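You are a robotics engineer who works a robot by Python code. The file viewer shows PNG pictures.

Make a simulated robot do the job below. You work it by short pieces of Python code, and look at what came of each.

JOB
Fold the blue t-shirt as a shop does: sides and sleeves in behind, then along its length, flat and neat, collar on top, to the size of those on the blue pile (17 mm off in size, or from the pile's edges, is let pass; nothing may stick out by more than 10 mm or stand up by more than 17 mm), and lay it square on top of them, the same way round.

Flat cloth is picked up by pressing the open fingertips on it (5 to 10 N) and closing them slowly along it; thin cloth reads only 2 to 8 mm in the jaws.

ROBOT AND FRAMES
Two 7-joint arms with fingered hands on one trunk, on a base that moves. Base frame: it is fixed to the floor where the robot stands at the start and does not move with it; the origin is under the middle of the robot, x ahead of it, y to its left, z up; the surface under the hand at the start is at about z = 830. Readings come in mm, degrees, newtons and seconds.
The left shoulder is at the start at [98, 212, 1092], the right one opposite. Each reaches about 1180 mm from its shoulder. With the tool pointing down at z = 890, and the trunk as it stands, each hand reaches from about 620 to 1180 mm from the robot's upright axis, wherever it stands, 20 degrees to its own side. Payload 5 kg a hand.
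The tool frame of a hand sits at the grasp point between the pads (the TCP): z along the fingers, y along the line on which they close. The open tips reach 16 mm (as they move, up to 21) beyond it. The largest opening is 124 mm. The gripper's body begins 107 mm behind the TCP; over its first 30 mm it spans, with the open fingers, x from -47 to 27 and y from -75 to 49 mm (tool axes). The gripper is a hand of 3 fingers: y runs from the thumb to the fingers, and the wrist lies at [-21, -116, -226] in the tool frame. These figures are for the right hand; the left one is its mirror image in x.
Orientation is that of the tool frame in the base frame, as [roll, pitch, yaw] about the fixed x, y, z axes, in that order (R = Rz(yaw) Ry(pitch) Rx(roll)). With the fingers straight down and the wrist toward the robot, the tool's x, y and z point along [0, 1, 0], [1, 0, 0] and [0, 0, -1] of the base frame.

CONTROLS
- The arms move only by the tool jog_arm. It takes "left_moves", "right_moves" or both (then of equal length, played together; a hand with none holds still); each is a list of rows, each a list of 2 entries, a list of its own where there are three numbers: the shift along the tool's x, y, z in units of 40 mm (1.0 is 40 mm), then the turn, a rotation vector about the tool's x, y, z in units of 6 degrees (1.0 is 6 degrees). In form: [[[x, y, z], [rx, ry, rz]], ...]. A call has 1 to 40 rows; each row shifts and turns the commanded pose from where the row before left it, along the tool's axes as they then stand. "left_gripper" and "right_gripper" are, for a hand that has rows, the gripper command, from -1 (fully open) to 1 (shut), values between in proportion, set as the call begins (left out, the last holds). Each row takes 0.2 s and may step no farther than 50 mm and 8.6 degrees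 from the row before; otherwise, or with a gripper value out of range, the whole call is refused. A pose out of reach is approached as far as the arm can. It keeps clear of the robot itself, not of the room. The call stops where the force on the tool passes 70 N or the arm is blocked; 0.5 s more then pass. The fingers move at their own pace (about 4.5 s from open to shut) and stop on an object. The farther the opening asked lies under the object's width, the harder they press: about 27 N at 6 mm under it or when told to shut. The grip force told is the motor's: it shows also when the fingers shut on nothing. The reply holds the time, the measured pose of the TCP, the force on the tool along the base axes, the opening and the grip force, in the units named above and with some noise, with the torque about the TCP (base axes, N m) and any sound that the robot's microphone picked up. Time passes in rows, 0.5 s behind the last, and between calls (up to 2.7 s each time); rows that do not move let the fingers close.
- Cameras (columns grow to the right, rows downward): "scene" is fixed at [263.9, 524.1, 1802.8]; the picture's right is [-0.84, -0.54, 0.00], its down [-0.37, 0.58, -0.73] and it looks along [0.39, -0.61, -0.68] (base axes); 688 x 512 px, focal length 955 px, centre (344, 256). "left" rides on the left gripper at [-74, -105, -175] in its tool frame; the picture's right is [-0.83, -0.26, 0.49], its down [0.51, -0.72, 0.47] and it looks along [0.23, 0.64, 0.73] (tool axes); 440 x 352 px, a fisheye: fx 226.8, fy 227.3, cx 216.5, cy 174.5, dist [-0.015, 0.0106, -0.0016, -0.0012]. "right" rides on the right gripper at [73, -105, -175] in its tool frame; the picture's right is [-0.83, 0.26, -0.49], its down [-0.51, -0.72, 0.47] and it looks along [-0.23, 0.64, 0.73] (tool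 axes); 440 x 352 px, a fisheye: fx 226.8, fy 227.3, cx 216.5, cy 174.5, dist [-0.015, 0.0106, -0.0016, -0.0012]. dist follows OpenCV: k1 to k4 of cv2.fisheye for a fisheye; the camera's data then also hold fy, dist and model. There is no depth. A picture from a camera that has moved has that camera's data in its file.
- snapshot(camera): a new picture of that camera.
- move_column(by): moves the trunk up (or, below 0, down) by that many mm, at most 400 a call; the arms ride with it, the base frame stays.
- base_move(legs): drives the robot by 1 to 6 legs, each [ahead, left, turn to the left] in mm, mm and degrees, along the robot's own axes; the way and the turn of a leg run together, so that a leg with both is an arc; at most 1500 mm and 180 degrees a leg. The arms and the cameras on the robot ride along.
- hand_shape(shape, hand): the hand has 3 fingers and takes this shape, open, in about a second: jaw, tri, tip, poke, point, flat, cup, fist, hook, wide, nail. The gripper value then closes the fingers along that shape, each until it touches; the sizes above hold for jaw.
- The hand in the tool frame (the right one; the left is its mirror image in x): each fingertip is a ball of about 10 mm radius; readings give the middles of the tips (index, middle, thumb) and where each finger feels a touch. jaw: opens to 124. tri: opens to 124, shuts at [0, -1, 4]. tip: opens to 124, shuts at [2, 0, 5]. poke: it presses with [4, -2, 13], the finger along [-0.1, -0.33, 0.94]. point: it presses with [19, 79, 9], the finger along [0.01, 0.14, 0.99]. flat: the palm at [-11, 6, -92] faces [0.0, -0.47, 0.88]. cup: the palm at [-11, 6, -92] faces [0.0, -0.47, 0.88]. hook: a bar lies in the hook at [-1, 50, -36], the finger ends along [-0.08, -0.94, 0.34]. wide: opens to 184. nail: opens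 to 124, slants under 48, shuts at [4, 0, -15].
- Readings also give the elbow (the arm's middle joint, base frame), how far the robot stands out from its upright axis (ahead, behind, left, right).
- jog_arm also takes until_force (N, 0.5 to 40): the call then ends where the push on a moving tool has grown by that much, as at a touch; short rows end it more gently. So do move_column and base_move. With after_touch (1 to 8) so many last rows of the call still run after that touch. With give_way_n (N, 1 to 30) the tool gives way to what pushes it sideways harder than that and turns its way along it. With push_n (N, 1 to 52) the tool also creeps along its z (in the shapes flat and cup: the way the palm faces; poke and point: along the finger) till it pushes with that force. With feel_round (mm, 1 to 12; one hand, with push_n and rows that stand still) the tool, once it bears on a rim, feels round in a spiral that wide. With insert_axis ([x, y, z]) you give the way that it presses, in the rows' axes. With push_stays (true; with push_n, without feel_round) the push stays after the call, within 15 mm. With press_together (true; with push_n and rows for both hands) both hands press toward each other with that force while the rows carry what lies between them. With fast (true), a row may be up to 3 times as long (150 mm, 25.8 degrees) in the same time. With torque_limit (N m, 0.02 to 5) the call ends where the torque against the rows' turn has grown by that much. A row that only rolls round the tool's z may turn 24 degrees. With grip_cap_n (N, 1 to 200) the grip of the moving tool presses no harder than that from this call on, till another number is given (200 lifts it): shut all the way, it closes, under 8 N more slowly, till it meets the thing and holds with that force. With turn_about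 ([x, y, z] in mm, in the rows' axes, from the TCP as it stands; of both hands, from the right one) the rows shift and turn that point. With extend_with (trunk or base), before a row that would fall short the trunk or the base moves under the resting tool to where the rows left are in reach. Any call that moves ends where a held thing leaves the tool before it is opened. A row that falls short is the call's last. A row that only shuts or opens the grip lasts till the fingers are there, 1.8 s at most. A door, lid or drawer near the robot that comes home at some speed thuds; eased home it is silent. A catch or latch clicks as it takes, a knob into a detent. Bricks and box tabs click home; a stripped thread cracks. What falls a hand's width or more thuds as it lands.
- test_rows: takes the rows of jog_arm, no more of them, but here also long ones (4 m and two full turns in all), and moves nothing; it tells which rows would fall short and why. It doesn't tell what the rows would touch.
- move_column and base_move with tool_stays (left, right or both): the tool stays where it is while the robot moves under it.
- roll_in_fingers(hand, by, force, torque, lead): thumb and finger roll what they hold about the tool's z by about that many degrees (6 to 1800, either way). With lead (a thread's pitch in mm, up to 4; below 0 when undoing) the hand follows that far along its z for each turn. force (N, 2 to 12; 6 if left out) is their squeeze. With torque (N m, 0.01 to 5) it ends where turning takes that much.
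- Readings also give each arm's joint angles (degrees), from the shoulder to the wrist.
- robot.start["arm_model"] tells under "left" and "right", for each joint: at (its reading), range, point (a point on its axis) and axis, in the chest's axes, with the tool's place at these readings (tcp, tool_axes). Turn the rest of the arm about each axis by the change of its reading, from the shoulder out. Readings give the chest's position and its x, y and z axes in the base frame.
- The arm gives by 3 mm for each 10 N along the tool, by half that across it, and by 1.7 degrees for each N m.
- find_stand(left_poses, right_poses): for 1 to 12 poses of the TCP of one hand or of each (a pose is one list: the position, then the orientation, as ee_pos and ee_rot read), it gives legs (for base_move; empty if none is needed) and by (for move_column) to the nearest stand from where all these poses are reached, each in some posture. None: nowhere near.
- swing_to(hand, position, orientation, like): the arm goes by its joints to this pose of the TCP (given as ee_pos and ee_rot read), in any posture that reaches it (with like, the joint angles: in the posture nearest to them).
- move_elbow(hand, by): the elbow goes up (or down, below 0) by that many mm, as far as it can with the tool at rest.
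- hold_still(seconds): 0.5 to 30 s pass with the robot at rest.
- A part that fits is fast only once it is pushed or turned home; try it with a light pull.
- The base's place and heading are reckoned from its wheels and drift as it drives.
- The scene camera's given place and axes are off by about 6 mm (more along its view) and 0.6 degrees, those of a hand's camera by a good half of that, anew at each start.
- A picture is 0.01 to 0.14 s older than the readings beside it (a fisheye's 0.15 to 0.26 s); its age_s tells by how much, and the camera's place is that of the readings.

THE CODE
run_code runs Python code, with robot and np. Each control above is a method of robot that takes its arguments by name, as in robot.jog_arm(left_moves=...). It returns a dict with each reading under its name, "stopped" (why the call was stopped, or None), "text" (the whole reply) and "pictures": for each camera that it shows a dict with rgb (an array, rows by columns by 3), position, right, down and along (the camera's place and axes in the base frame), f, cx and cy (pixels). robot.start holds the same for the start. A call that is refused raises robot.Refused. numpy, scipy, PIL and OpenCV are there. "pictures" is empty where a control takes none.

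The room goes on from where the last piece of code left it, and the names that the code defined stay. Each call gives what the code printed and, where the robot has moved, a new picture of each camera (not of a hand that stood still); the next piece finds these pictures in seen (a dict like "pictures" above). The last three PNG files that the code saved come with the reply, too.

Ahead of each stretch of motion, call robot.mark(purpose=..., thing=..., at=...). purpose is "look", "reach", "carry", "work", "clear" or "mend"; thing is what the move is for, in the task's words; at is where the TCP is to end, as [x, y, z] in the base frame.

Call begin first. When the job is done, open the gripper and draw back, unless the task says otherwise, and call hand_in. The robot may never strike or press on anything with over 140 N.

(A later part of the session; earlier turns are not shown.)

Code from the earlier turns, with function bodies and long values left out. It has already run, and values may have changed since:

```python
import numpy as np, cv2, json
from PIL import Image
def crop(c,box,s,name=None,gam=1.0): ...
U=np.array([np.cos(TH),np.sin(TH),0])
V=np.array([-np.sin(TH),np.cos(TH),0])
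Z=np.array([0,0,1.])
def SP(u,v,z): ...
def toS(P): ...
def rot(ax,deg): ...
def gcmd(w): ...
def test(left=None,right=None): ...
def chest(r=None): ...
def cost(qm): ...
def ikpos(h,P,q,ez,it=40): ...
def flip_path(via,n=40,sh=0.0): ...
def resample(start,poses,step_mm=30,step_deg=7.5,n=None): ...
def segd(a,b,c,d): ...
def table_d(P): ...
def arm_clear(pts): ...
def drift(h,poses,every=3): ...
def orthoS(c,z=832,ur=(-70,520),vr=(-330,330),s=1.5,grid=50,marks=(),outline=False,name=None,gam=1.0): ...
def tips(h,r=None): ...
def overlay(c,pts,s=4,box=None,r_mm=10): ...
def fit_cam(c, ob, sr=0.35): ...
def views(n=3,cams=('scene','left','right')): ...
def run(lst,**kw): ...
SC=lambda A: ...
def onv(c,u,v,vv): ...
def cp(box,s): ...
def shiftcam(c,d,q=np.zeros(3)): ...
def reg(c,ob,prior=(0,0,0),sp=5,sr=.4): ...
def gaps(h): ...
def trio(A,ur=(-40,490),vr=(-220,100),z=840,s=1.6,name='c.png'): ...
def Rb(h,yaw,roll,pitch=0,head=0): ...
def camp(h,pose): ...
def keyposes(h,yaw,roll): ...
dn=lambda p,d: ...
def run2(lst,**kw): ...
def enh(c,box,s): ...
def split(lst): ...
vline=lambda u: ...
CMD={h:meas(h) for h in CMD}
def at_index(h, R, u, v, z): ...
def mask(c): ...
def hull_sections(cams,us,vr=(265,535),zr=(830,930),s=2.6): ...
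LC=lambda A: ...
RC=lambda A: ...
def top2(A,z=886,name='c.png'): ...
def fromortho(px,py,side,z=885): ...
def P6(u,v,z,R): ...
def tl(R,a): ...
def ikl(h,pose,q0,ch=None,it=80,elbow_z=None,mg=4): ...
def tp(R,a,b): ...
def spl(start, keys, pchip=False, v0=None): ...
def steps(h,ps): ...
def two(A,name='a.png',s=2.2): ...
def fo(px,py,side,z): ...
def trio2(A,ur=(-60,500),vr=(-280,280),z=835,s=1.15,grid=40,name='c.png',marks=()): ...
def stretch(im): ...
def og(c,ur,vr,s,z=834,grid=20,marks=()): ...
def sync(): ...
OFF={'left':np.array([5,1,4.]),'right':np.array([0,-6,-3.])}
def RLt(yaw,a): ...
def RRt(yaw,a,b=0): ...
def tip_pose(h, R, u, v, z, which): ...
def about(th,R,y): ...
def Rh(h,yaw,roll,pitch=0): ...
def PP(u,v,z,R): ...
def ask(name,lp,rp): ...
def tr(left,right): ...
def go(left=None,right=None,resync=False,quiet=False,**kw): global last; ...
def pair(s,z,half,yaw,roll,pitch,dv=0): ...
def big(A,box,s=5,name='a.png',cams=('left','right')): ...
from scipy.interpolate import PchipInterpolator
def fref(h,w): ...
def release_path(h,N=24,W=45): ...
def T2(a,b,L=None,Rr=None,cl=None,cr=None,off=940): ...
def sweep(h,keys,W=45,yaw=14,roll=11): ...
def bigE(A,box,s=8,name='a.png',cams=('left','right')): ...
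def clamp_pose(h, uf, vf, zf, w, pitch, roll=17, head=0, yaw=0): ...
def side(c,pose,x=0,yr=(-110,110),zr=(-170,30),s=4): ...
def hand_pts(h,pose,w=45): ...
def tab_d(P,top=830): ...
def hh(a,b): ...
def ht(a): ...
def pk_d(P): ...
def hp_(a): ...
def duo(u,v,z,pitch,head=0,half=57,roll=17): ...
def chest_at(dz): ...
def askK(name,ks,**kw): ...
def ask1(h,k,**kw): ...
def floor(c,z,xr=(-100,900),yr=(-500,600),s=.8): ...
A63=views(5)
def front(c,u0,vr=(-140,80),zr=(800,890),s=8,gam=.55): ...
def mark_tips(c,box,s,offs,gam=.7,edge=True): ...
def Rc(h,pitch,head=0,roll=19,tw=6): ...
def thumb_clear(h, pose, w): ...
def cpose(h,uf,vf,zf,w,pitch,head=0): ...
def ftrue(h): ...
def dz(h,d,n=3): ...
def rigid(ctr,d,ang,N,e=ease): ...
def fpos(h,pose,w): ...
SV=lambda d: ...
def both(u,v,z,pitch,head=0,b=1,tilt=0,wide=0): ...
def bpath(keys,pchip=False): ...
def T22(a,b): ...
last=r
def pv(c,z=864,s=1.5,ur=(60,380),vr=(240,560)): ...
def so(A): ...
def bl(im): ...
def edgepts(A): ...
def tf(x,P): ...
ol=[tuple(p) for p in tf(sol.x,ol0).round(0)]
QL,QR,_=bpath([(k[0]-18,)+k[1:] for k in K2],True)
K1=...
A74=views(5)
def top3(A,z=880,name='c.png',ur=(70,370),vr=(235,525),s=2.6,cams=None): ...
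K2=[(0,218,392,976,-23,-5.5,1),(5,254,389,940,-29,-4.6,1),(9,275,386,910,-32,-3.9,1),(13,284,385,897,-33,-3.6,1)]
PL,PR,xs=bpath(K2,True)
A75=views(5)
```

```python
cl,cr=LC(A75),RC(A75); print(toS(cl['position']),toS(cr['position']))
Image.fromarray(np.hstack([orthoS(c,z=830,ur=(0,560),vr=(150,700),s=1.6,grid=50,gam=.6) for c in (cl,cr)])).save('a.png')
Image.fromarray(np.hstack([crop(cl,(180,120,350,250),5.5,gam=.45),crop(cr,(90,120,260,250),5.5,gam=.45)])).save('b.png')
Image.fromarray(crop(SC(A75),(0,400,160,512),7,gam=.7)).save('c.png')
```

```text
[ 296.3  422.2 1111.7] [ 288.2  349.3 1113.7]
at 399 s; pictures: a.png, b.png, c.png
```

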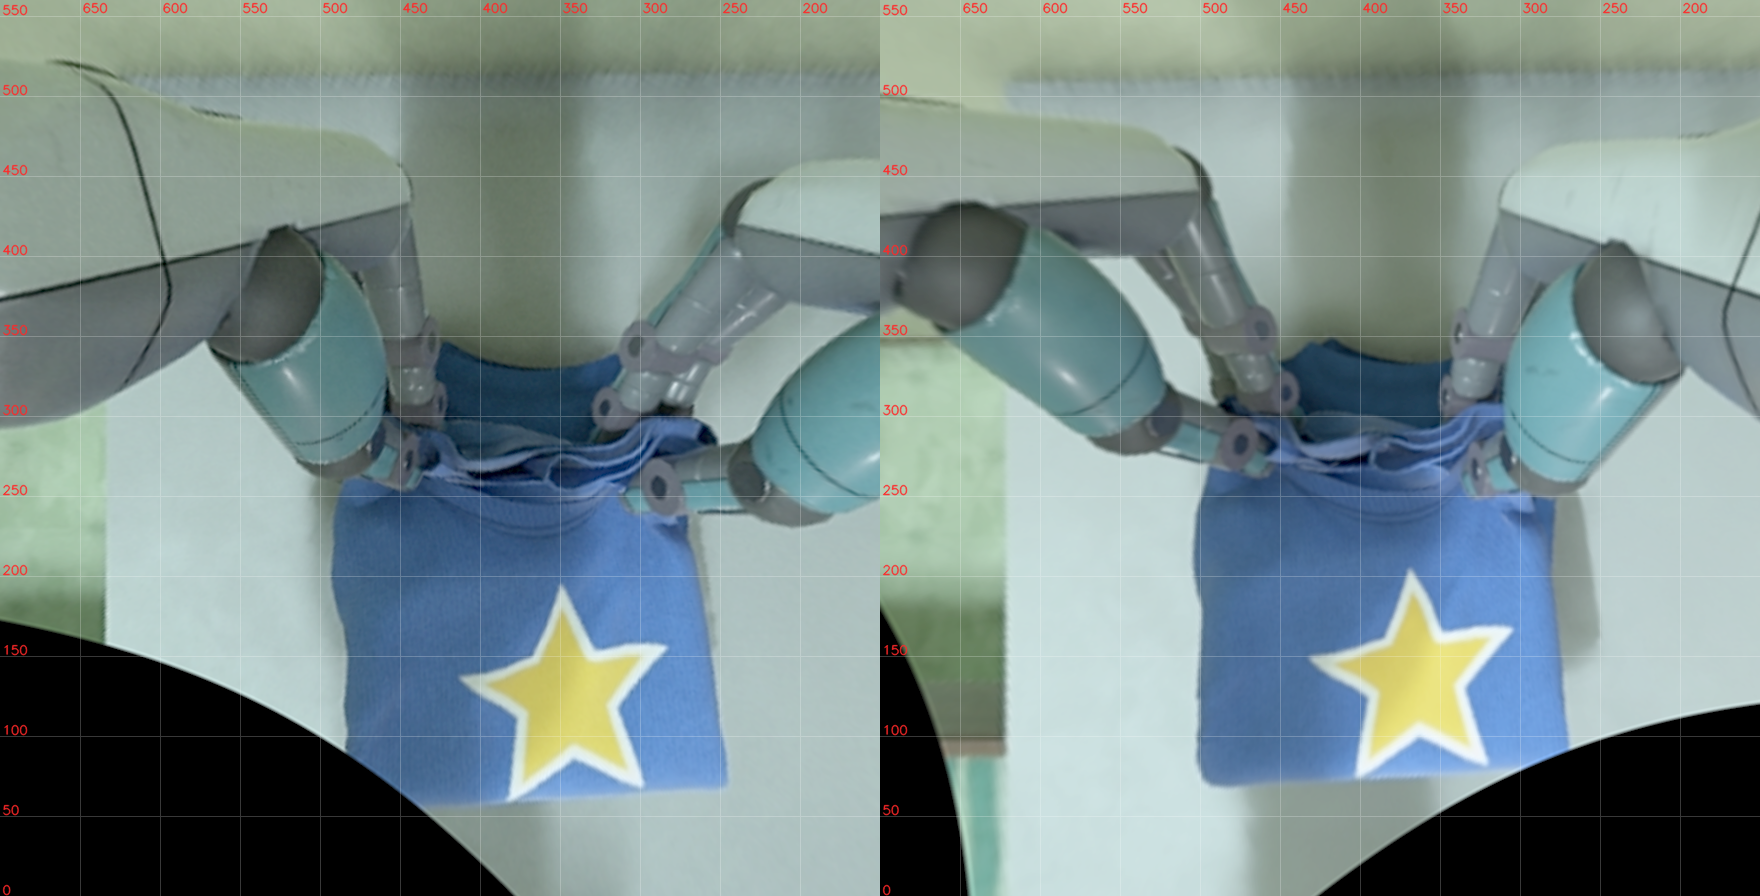

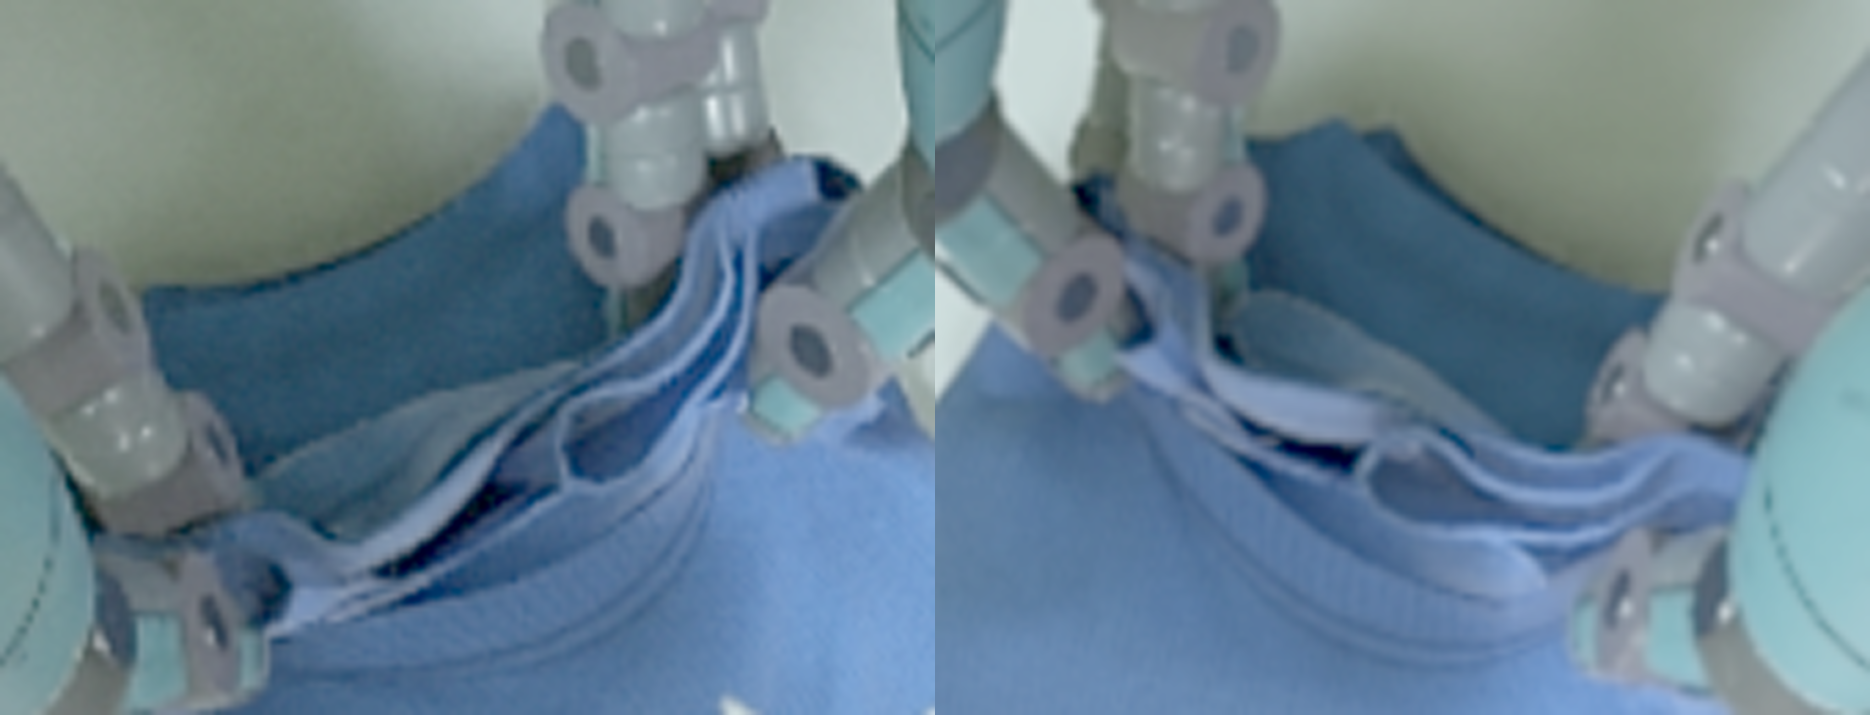

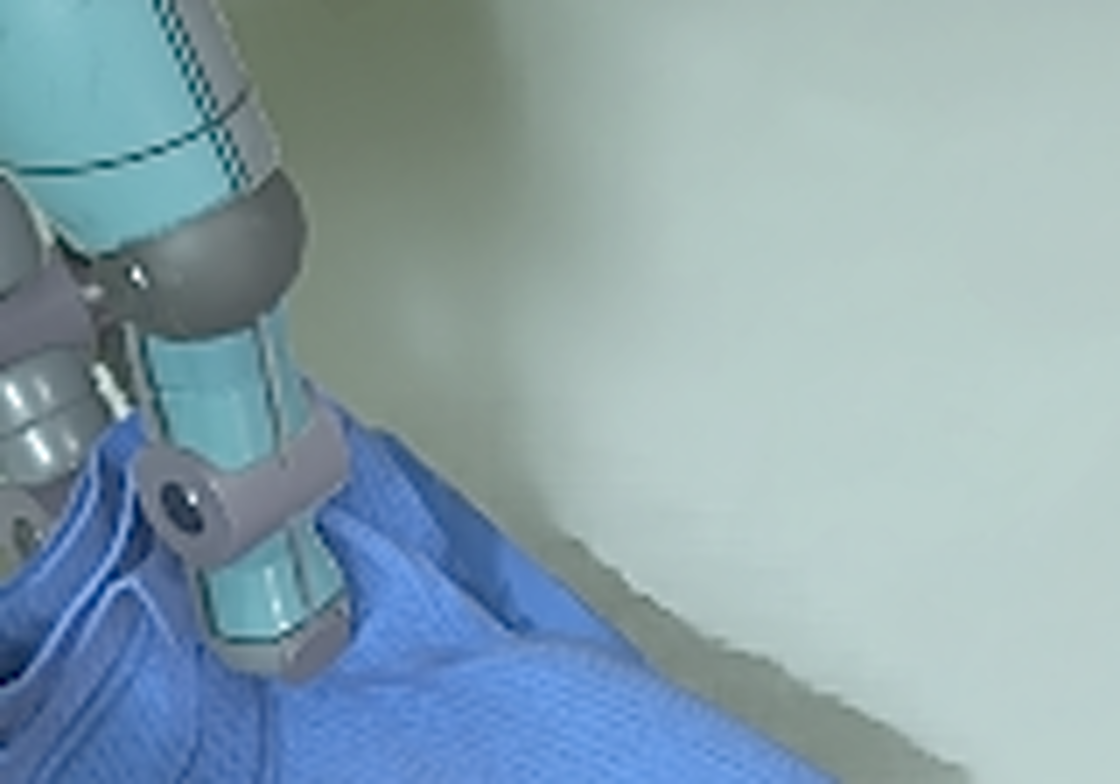

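```python
def starmask(im):
    a=im.astype(float); return (a[...,0]>0.8*a[...,2]+5)&(a[...,0]-a[...,2]>25)&(a[...,1]>110)
def star_fit(c,z,ur,vr,s=3):
    im=orthoS(c,z=z,ur=ur,vr=vr,s=s,grid=0); a=im.astype(float); y=(a[...,0]+a[...,1])/2-a[...,2]
    m=(y>0.5*np.percentile(y,99.5)).astype(np.uint8); n,lab,st,ce=cv2.connectedComponentsWithStats(m); k=1+np.argmax(st[1:,4])
    yy,xx=np.where(lab==k); u=ur[1]-(yy+.5)/s; v=vr[1]-(xx+.5)/s; w=(u-u.mean())+1j*(v-v.mean())
    return dict(area=round(len(u)/s/s),u=round(u.mean(),1),v=round(v.mean(),1),ang=round(np.degrees(np.angle((w**5).sum()))/5,1))
for k in ('A0','A3','A14','A15'):
    try: print(k,star_fit(SC(globals()[k]),834,(150,420),(-150,150)))
    except Exception as e: print(k,e)
print('pile',star_fit(RC(A63),866,(100,260),(300,460)))
for z in (882,892,902): print(z,star_fit(cl,z,(90,240),(290,440)),star_fit(cr,z,(90,240),(290,440)))
Image.fromarray(np.hstack([orthoS(SC(globals()[k]),z=834,ur=(150,420),vr=(-150,150),s=2) for k in ('A0','A3','A15')])).save('a.png')
```

```text
A0 {'area': 2556, 'u': np.float64(291.3), 'v': np.float64(1.8), 'ang': np.float64(-0.0)}
A3 {'area': 2246, 'u': np.float64(291.8), 'v': np.float64(-26.3), 'ang': np.float64(-1.6)}
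A14 {'area': 488, 'u': np.float64(160.5), 'v': np.float64(56.1), 'ang': np.float64(-12.2)}
A15 {'area': 520, 'u': np.float64(160.7), 'v': np.float64(56.0), 'ang': np.float64(-18.3)}
pile {'area': 1766, 'u': np.float64(169.3), 'v': np.float64(378.2), 'ang': np.float64(-2.5)}
882 {'area': 2828, 'u': np.float64(153.9), 'v': np.float64(359.5), 'ang': np.float64(6.7)} {'area': 2609, 'u': np.float64(162.7), 'v': np.float64(362.0), 'ang': np.float64(5.1)}
892 {'area': 2586, 'u': np.float64(160.1), 'v': np.float64(362.2), 'ang': np.float64(6.7)} {'area': 2389, 'u': np.float64(168.1), 'v': np.float64(361.5), 'ang': np.float64(5.1)}
902 {'area': 2355, 'u': np.float64(166.3), 'v': np.float64(364.9), 'ang': np.float64(6.7)} {'area': 2178, 'u': np.float64(173.6), 'v': np.float64(360.9), 'ang': np.float64(5.1)}
at 399 s; pictures: a.png
```

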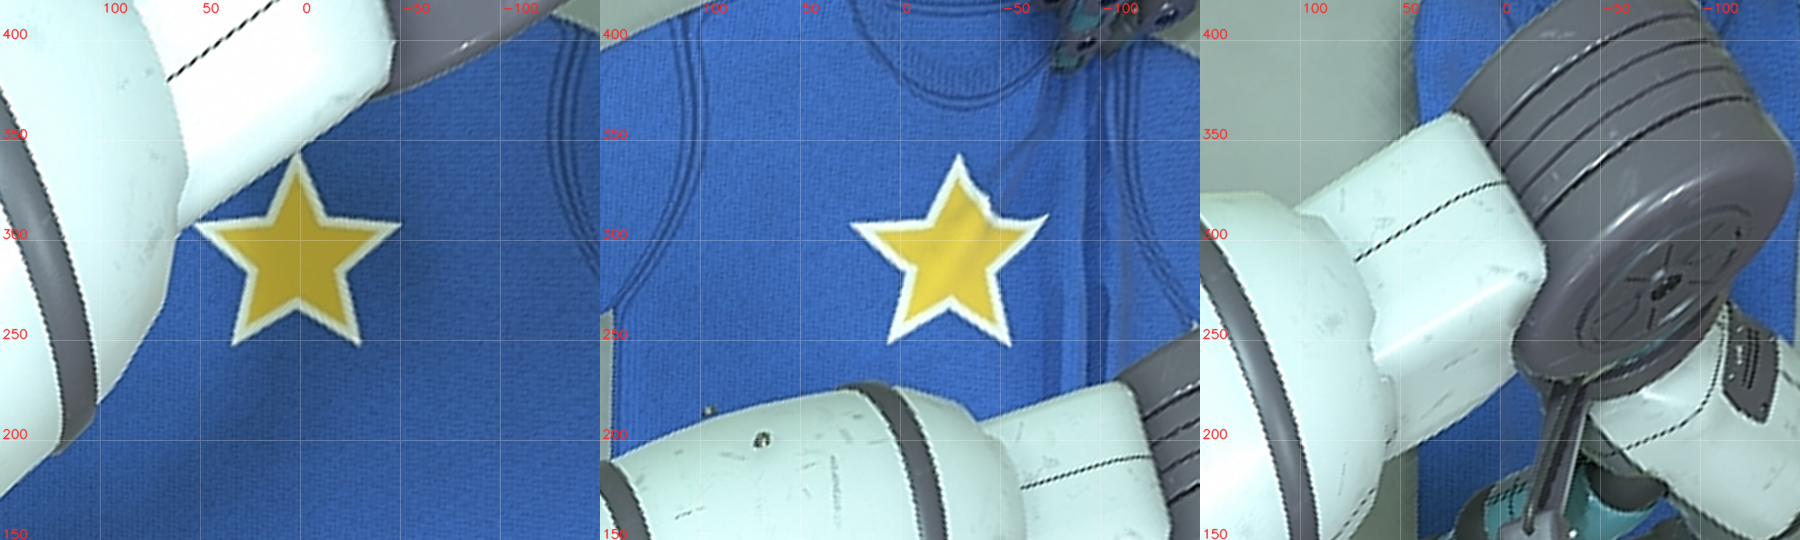

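```python
K3=[(0,284,385,897,-33,-3.6,1),(8,288,378,895,-38,-7.4,1)]
PL,PR,xs=bpath(K3,True); test(PL,PR)
robot.mark(purpose='carry',thing='folded blue t-shirt',at=PR[-1][0].tolist())
go(PL,PR)
for h in ('left','right'): print(h,ftrue(h),gaps(h))
A76=views(5); top3(A76,z=886)
print(star_fit(LC(A76),892,(90,240),(290,440)),star_fit(RC(A76),887,(90,240),(290,440)))
```

```text
every row is in reach
left fingertips at the last pose, as now bent (base frame): [[910.0, 299.0, 892.0], [912.0, 323.0, 886.0], [898.0, 313.0, 900.0]]
right fingertips at the last pose, as now bent (base frame): [[889.0, 207.0, 888.0], [882.0, 183.0, 883.0], [870.0, 198.0, 898.0]]
t 401.1 stopped None
left uvz [299.  431.5 896.2] dcmd [ 1.6 -1.2 -0.9] rpy [-142.2   15.5   82.6] F [-0.3, 0.1, 0.9] w 0.0 gf 16.2
   tips [[-11.8, 4.4, 4.6], [15.5, 3.0, 5.8], [1.1, -13.0, 5.6]] q [125.9, 29.0, -96.1, 36.9, 110.7, -89.1, -0.3]
right uvz [281.9 318.3 894.1] dcmd [ 1.2 -0.2  0.2] rpy [-142.3  -14.1   71.8] F [1.0, -0.1, -1.9] w 0.0 gf 27.0
   tips [[8.1, 7.3, 5.5], [-16.5, 7.2, 3.9], [-2.4, -13.1, 3.6]] q [114.9, -0.3, -67.7, 47.7, 75.1, -87.6, 62.9]
left [array([297.3, 417.5, 890.3]), array([296.2, 443.8, 882.9]), array([283.4, 433. , 896.3])] [21.7 21.5]
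right [array([286.4, 333.6, 889.5]), array([282. , 309.8, 884.8]), array([268.9, 323.6, 900.5])] [23.  24.7]
{'area': 2563, 'u': np.float64(161.5), 'v': np.float64(360.4), 'ang': np.float64(3.8)} {'area': 2462, 'u': np.float64(166.5), 'v': np.float64(360.5), 'ang': np.float64(2.7)}
at 401 s; pictures: scene, right, left, c.png
```

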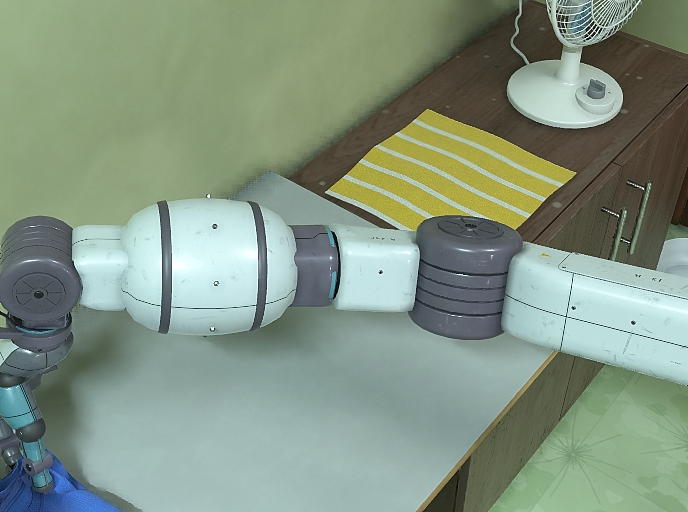

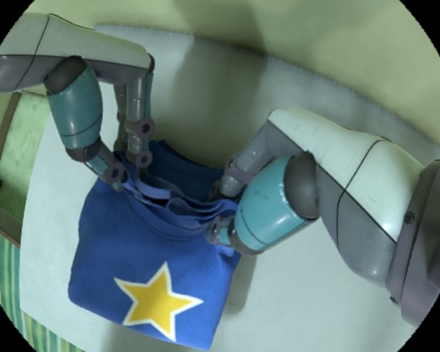

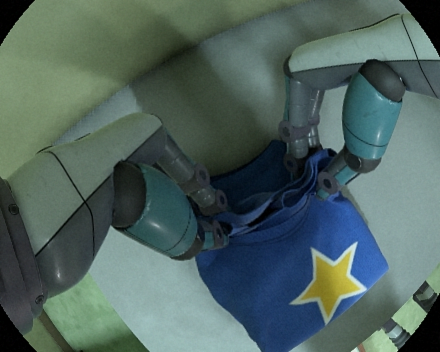

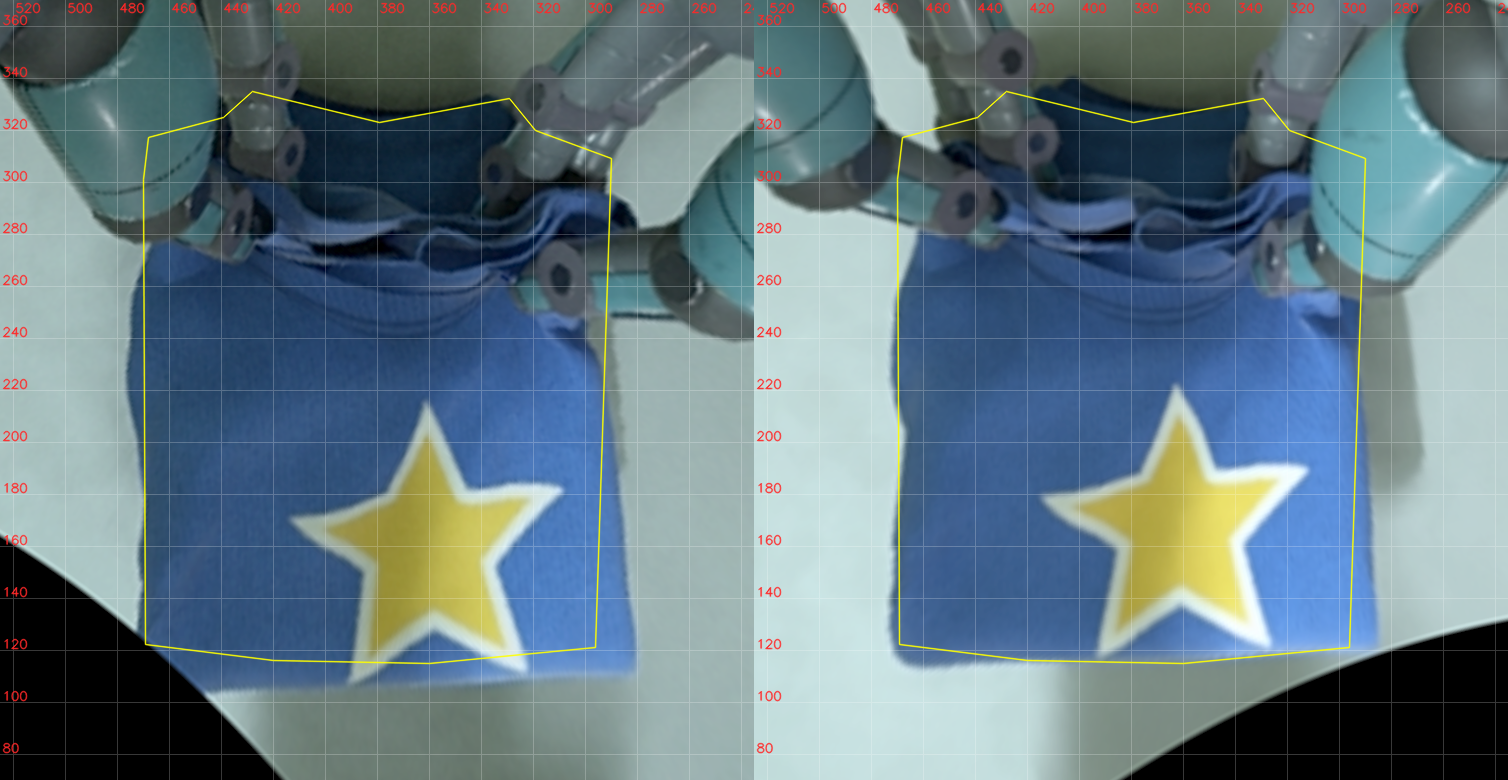

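```python
hdg=-7.4; axh=rot(Z,hdg)@U; ayh=rot(Z,hdg)@V
def rel(h,ks,W=38,N=18):
    p0,R0=CMD[h]; sx=4 if h=='left' else -4; f0=p0+R0@np.array([sx,5.5,5.])
    ts=[k[0] for k in ks]; X=np.array([k[1:] for k in ks],float); f=PchipInterpolator([-1]+ts+[ts[-1]+1],np.vstack([X[0],X,X[-1]]))
    out=[]
    for i in range(1,N+1):
        du,dz_,pt,dv=f(i); w=min(W,5.5*i-6); R=rot(ayh,-(pt+38))@R0
        out.append((f0+axh*du+Z*dz_+ayh*dv*(1 if h=='left' else -1)-R@np.array([sx,10+w/2,5.]),R))
    return out
ks=[(0,0,0,-38,0),(2,4,0,-38,0),(8,31,2,-30,0),(12,48,9,-18,1),(19,28,58,-4,4)]
PL,PR=rel('left',ks,N=19),rel('right',ks,N=19); print(steps('left',PL)); test(PL,PR)
robot.mark(purpose='clear',thing='folded blue t-shirt',at=PR[-1][0].tolist())
go(PL,PR,left_gripper=gcmd(38),right_gripper=gcmd(38))
for h in ('left','right'): print(h,ftrue(h))
A77=views(6); two(A77); top3(A77,z=886)
Image.fromarray(crop(SC(A77),(0,400,160,512),7,gam=.7)).save('b.png')
```

```text
(9.8, 3.4)
every row is in reach
left fingertips at the last pose, as now bent (base frame): [[913.0, 304.0, 951.0], [920.0, 327.0, 943.0], [899.0, 319.0, 949.0]]
right fingertips at the last pose, as now bent (base frame): [[890.0, 200.0, 948.0], [886.0, 176.0, 943.0], [869.0, 193.0, 948.0]]
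t 405.5 stopped None
left uvz [300.7 438.1 953. ] dcmd [ 2.3 -0.6 -1.3] rpy [-177.5   15.9   72.6] F [0.2, -0.2, -0.2] w 39.4 gf 0.0
   tips [[-7.6, 29.7, 5.6], [15.9, 28.9, 5.0], [0.3, -29.7, 3.4]] q [127.8, 51.5, -91.4, 74.1, 103.9, -56.4, 6.7]
right uvz [281.3 311.9 951.2] dcmd [ 1.1 -0.7  0.2] rpy [-177.1  -14.7   81. ] F [0.0, 0.1, -0.7] w 38.1 gf 0.0
   tips [[7.8, 28.1, 5.4], [-15.5, 29.0, 4.4], [0.4, -30.1, 2.7]] q [118.5, 9.8, -77.0, 78.6, 51.8, -79.6, 81.0]
left [array([325.6, 422.1, 945.5]), array([329.5, 444.6, 939.6]), array([269.4, 442.9, 947.9])]
right [array([309.6, 325.5, 948.6]), array([309.2, 302.7, 943.6]), array([251.2, 320.4, 952.2])]
at 406 s; pictures: scene, right, left, a.png, c.png, b.png
```

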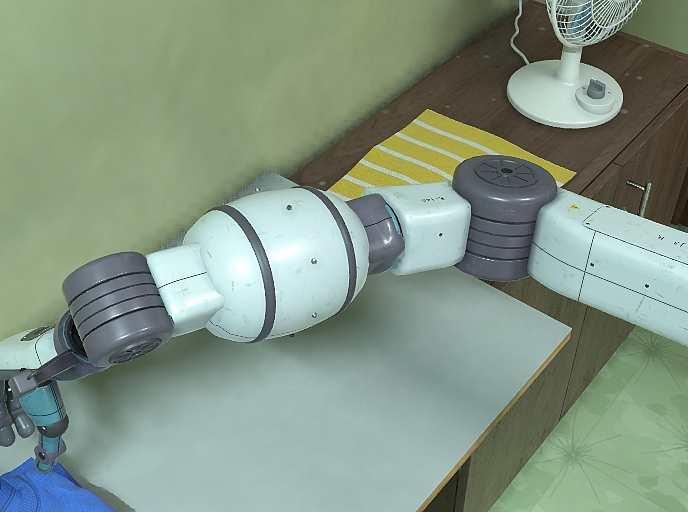

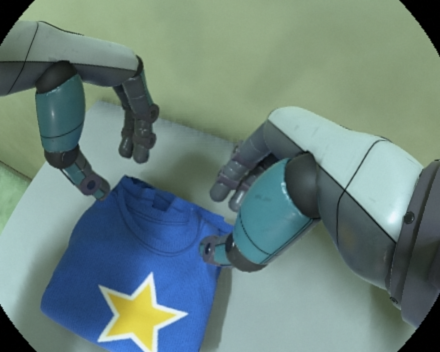

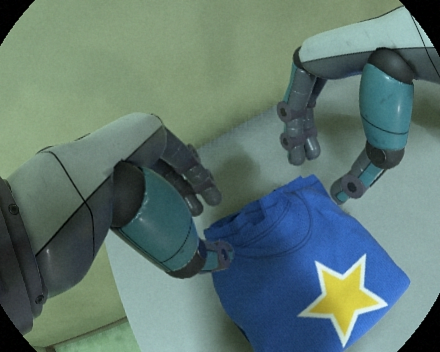

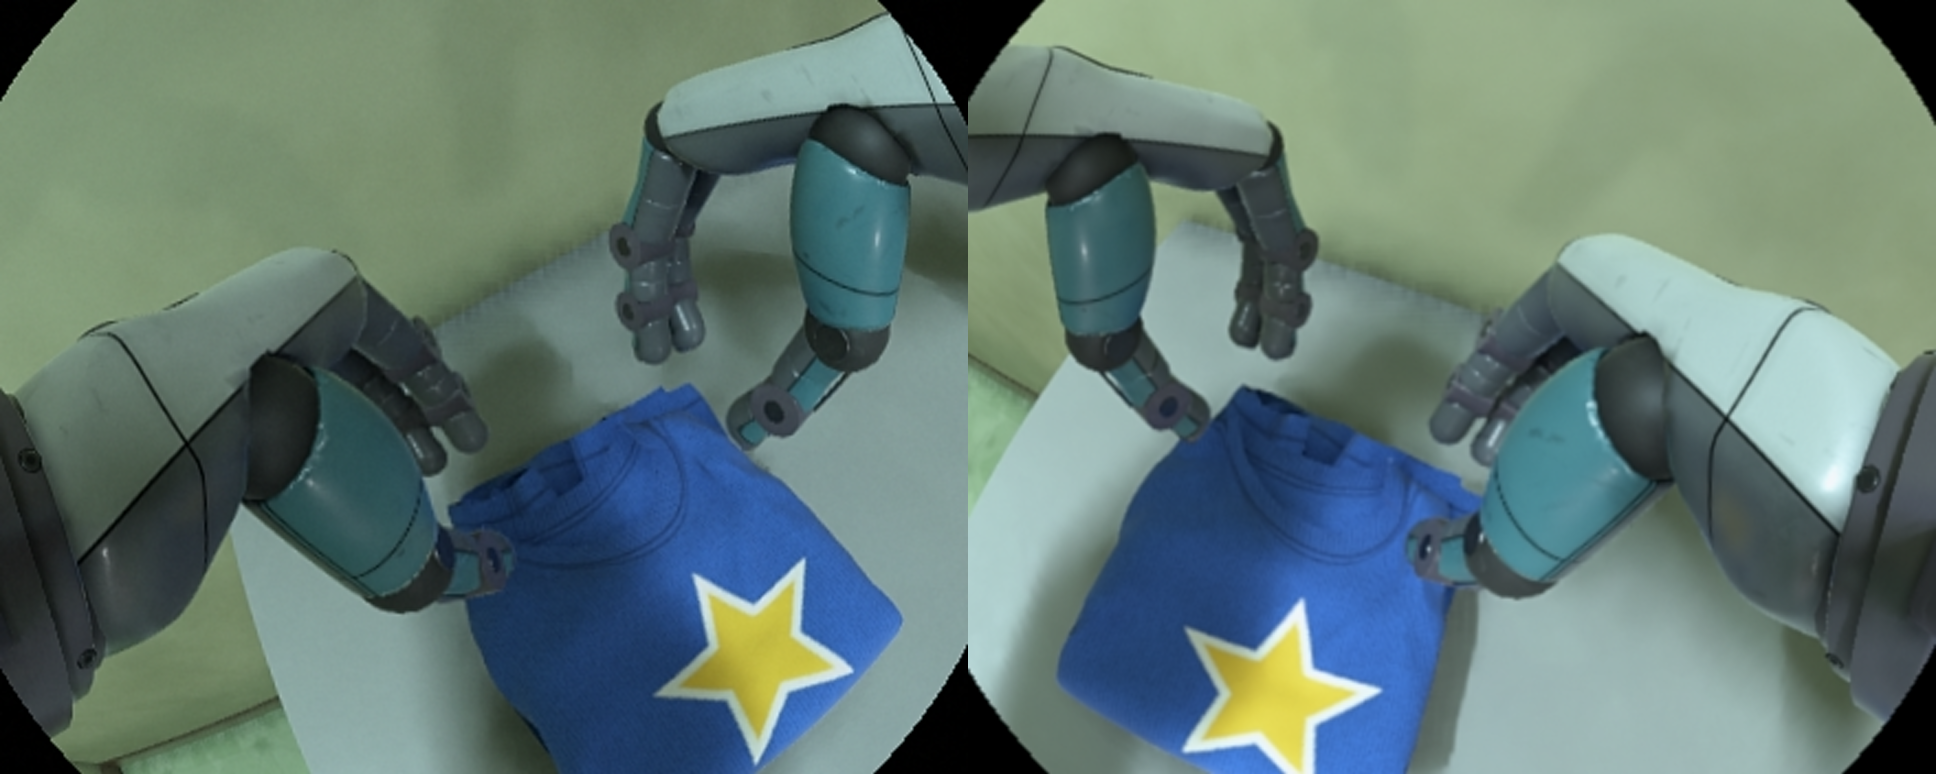

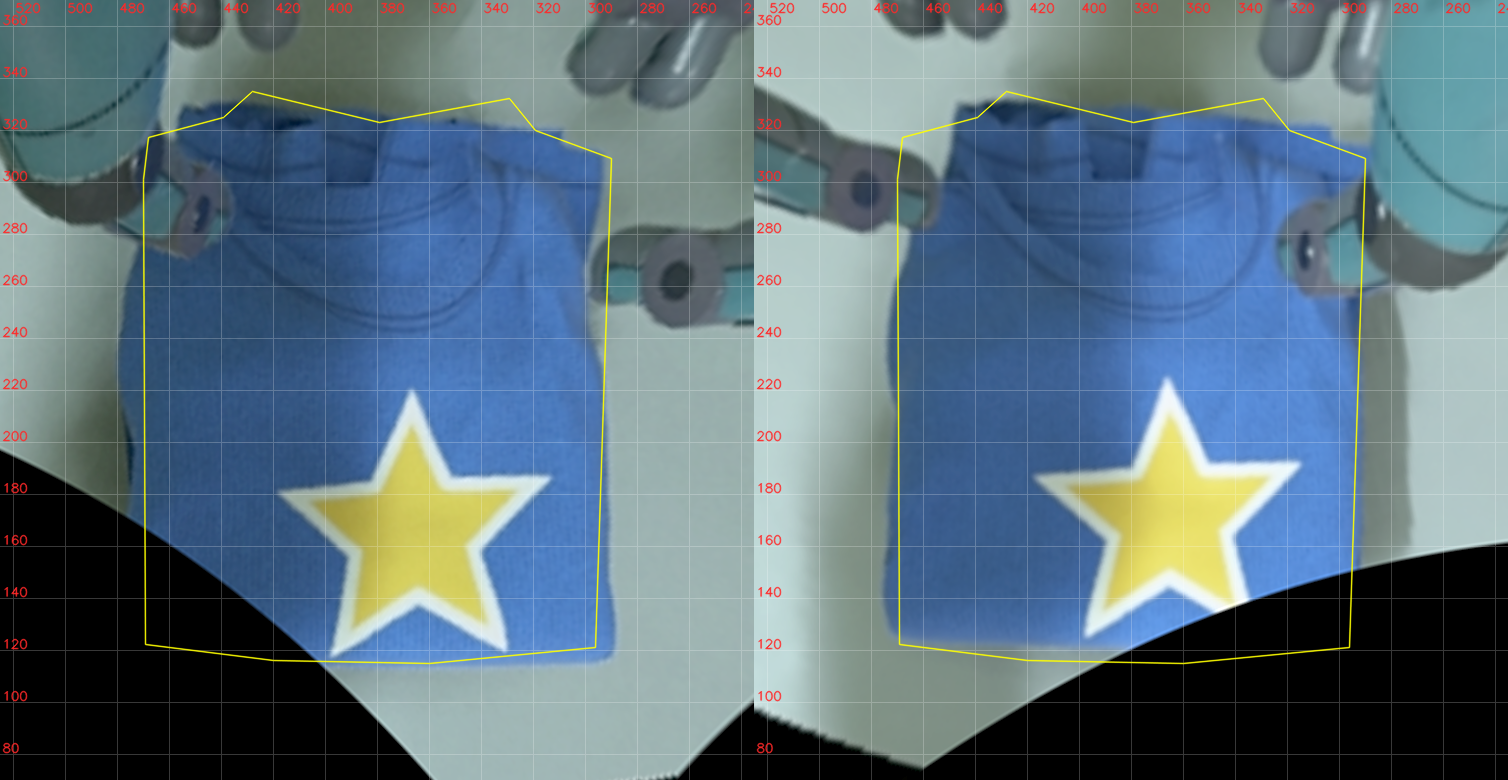

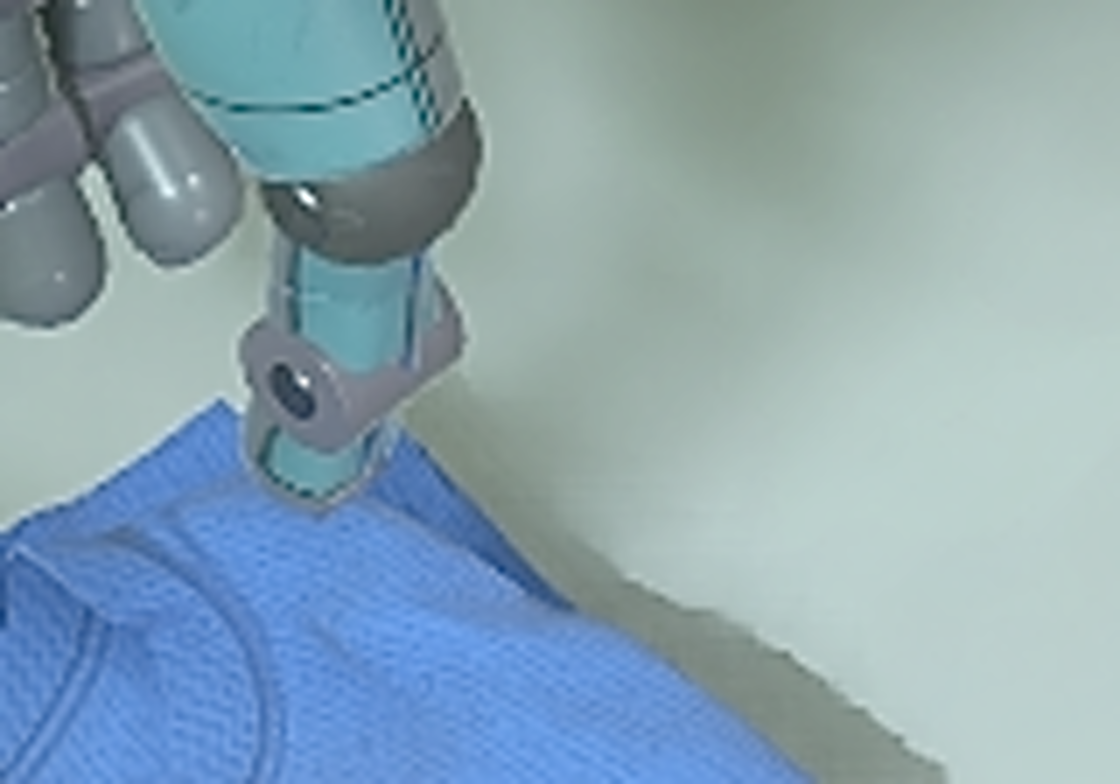

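```python
A77b=views(12,('left','right')); cl,cr=LC(A77b),RC(A77b); print(toS(cl['position']),toS(cr['position']))
Image.fromarray(np.vstack([og(c,(230,345),(280,490),7.5,z=882) for c in (cl,cr)])).save('a.png')
Image.fromarray(np.hstack([enh(cl,(195,165,350,275),6),enh(cr,(95,165,250,275),6)])).save('b.png')
```

```text
[ 199.9  435.6 1142.1] [ 186.6  349.8 1144.9]
at 406 s; pictures: a.png, b.png
```

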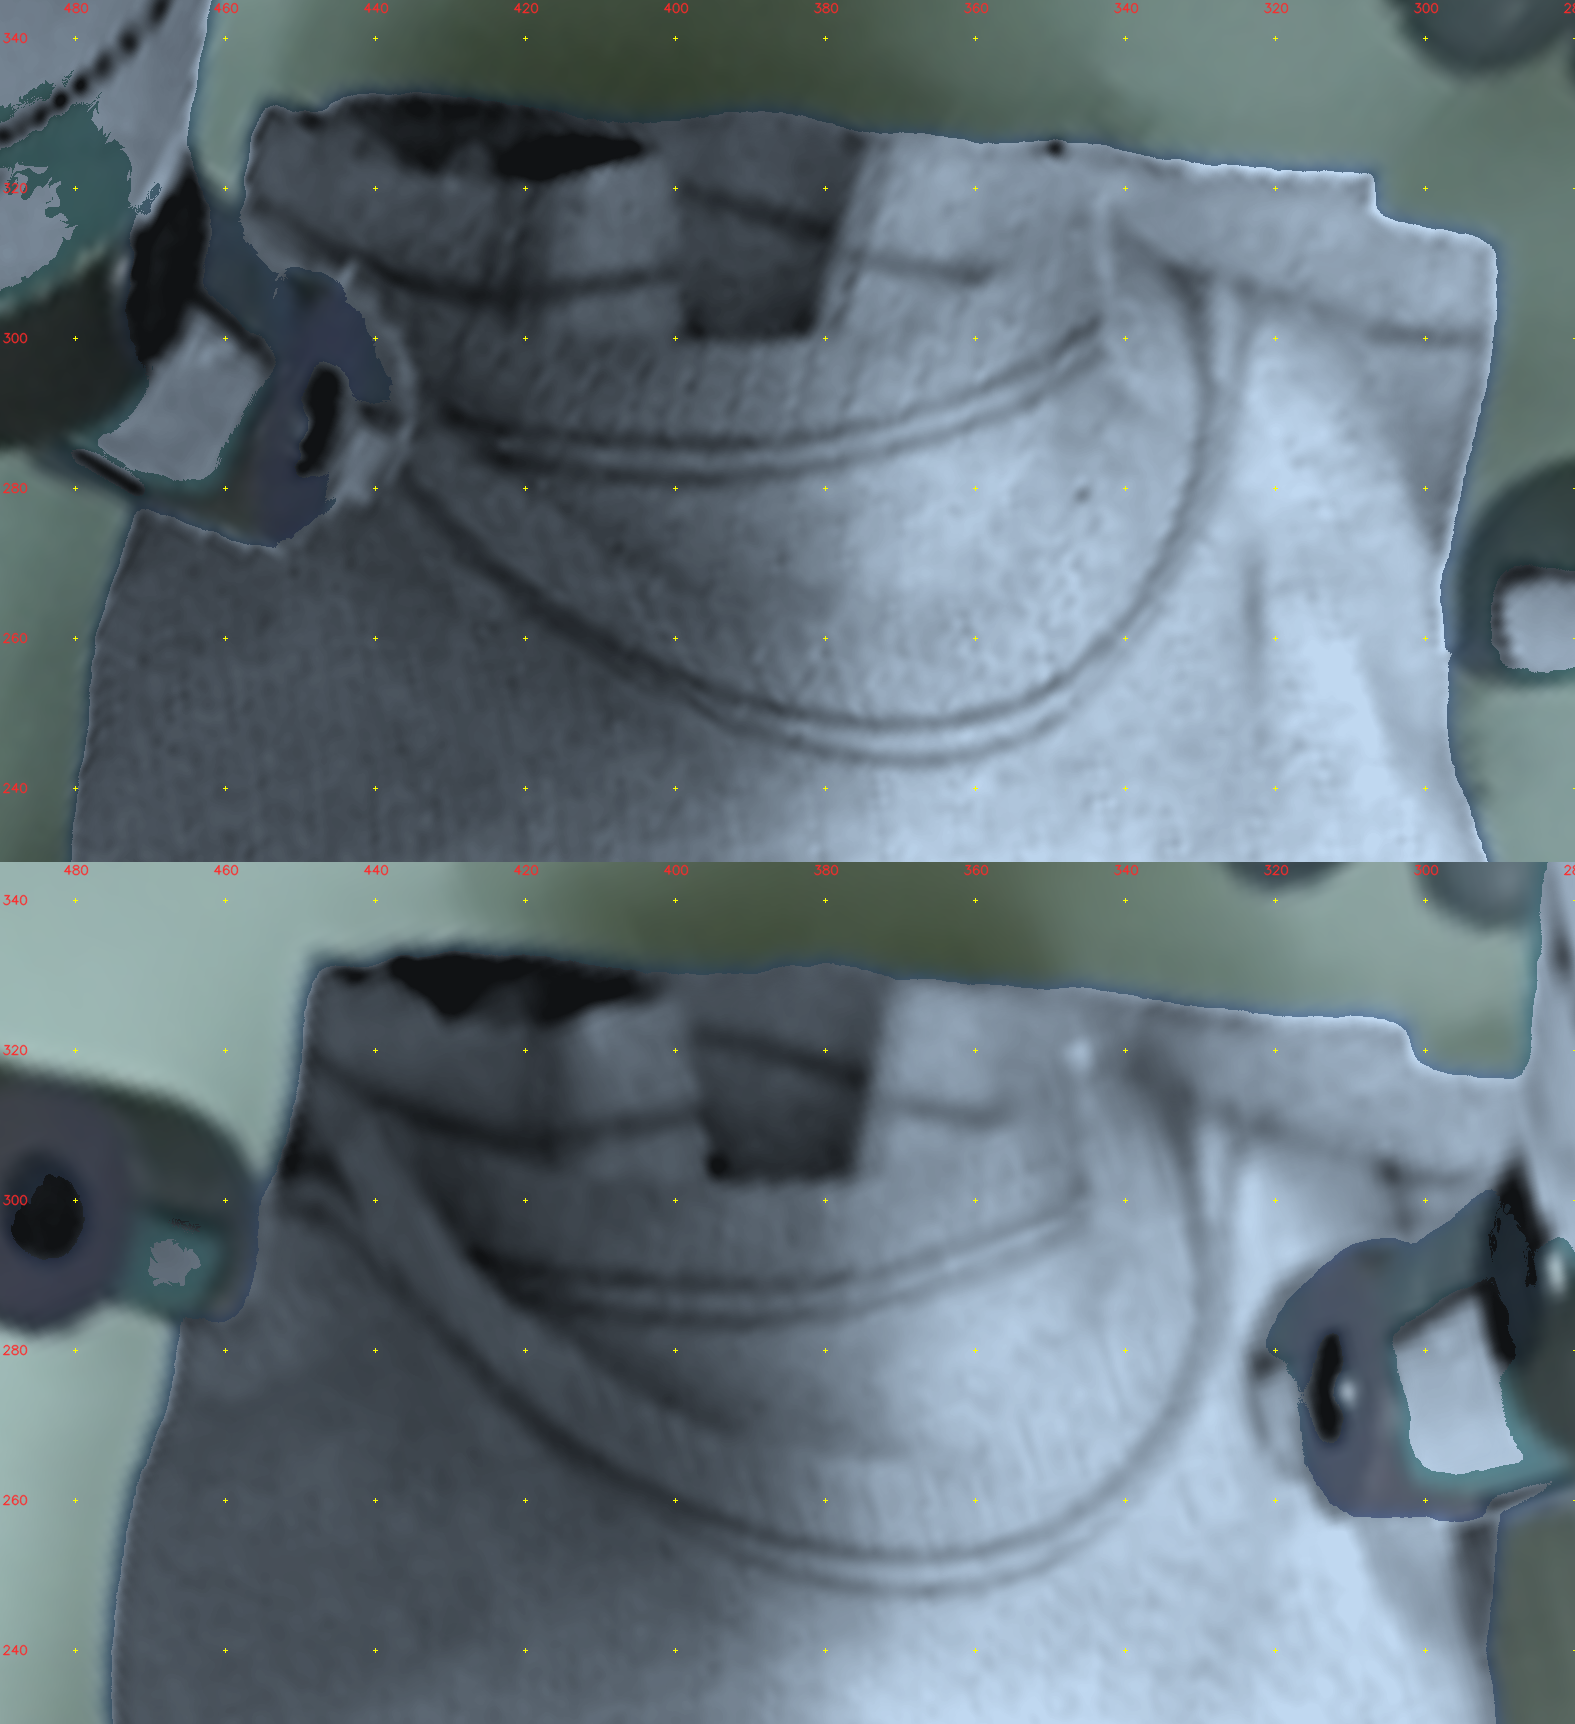

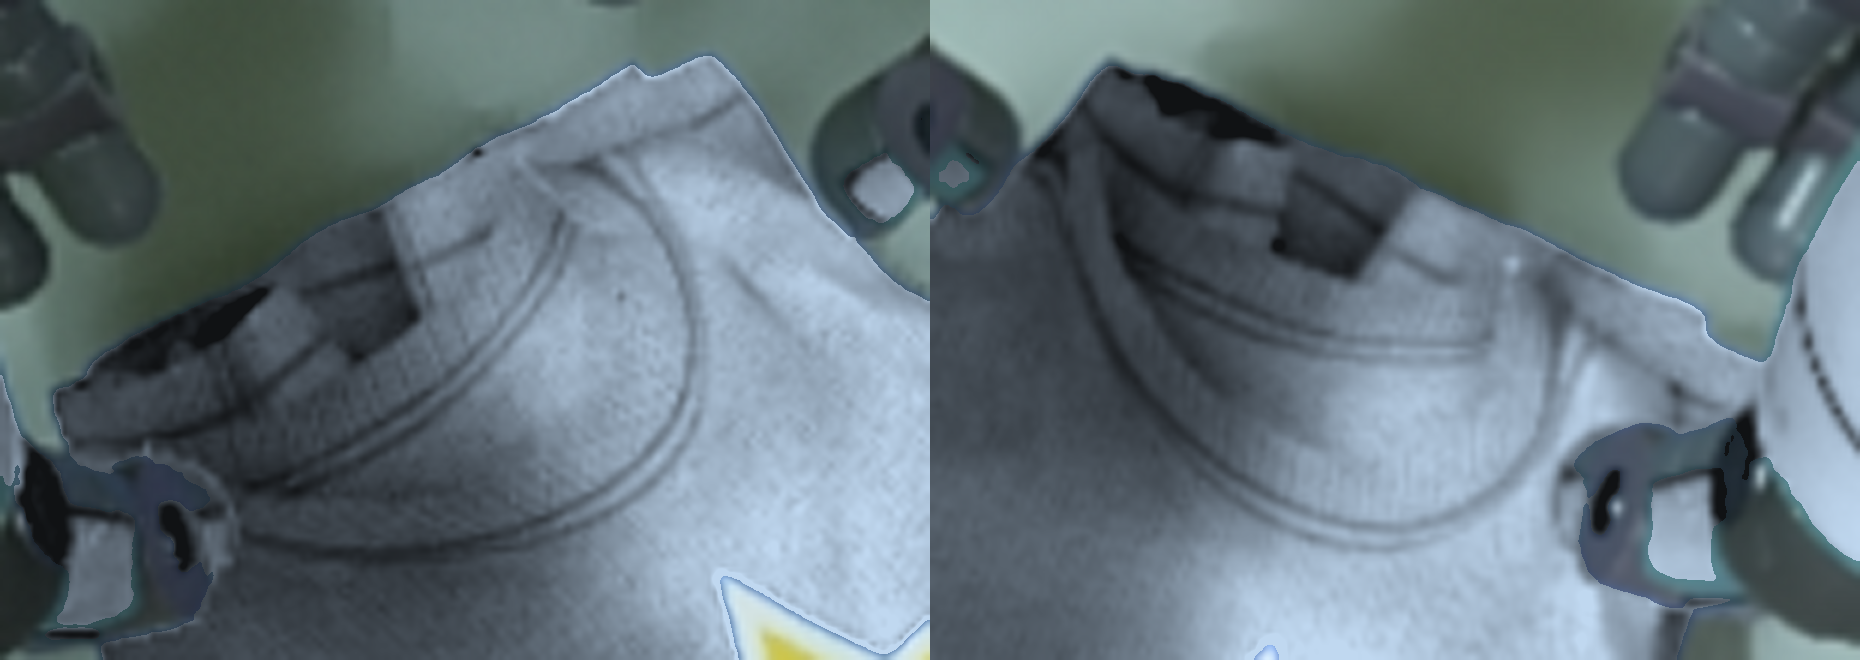

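```python
def mpose(h,u,v,z,R,w=38):
    # true place of the middle fingertip -> told TCP pose
    return (SP(u,v,z)+SV(OFF[h])-R@np.array([16 if h=='left' else -16,10+w/2,5.]),R)
RS={h:Rc(h,-2,-3,14,-5) for h in ('left','right')}
F0={h:np.array(last[h+'_wrist_force']) for h in ('left','right')}
eL=mpose('left',283,449,892,RS['left']); eR=mpose('right',281,317,890,RS['right'])
print(np.linalg.norm(camp('left',eL)-camp('right',eR)))
PL=spl(CMD['left'],[(6,mpose('left',285,449,912,RS['left'])),(11,eL)],True)+[eL]*2
PR=spl(CMD['right'],[(6,mpose('right',283,316,912,RS['right'])),(11,eR)],True)+[eR]*2
test(PL,PR)
robot.mark(purpose='mend',thing='collar end of the blue t-shirt',at=eR[0].tolist())
go(PL,PR)
for h in ('left','right'): print(h,ftrue(h),np.array(last[h+'_mean force'])-F0[h])
A78=views(6); two(A78); top3(A78,z=882)
```

```text
76.17228197267455
every row is in reach
left fingertips at the last pose, as now bent (base frame): [[895.0, 305.0, 900.0], [901.0, 328.0, 894.0], [840.0, 327.0, 900.0]]
right fingertips at the last pose, as now bent (base frame): [[883.0, 213.0, 894.0], [882.0, 190.0, 888.0], [825.0, 209.0, 895.0]]
t 408.2 stopped None
left uvz [256.2 439.2 903.4] dcmd [ 1.7 -0.8 -0.7] rpy [-179.3   14.2   76.6] F [0.0, -0.2, 1.1] w 38.6 gf 0.1
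   tips [[-7.6, 29.7, 5.6], [15.9, 28.9, 5.0], [0.7, -28.3, 4.0]] q [125.6, 58.3, -93.8, 86.9, 93.9, -49.1, 18.6]
right uvz [253.  324.  897.2] dcmd [ 1.3 -0.5  0.1] rpy [-179.3  -14.    86. ] F [0.0, 0.1, 0.0] w 38.1 gf 0.1
   tips [[7.8, 28.1, 5.4], [-15.5, 29.0, 4.4], [0.4, -30.1, 2.7]] q [115.0, 10.7, -79.9, 83.4, 47.7, -76.3, 81.9]
left [array([282.4, 425.4, 896.5]), array([284.7, 448.2, 891.3]), array([226.1, 441.8, 896.7])] [-0.1 -0.2  1.2]
right [array([280.8, 339.8, 895.5]), array([282.3, 316.9, 890.8]), array([222.9, 330.1, 897. ])] [-0.2  0.1  0.9]
at 408 s; pictures: scene, right, left, a.png, c.png
```

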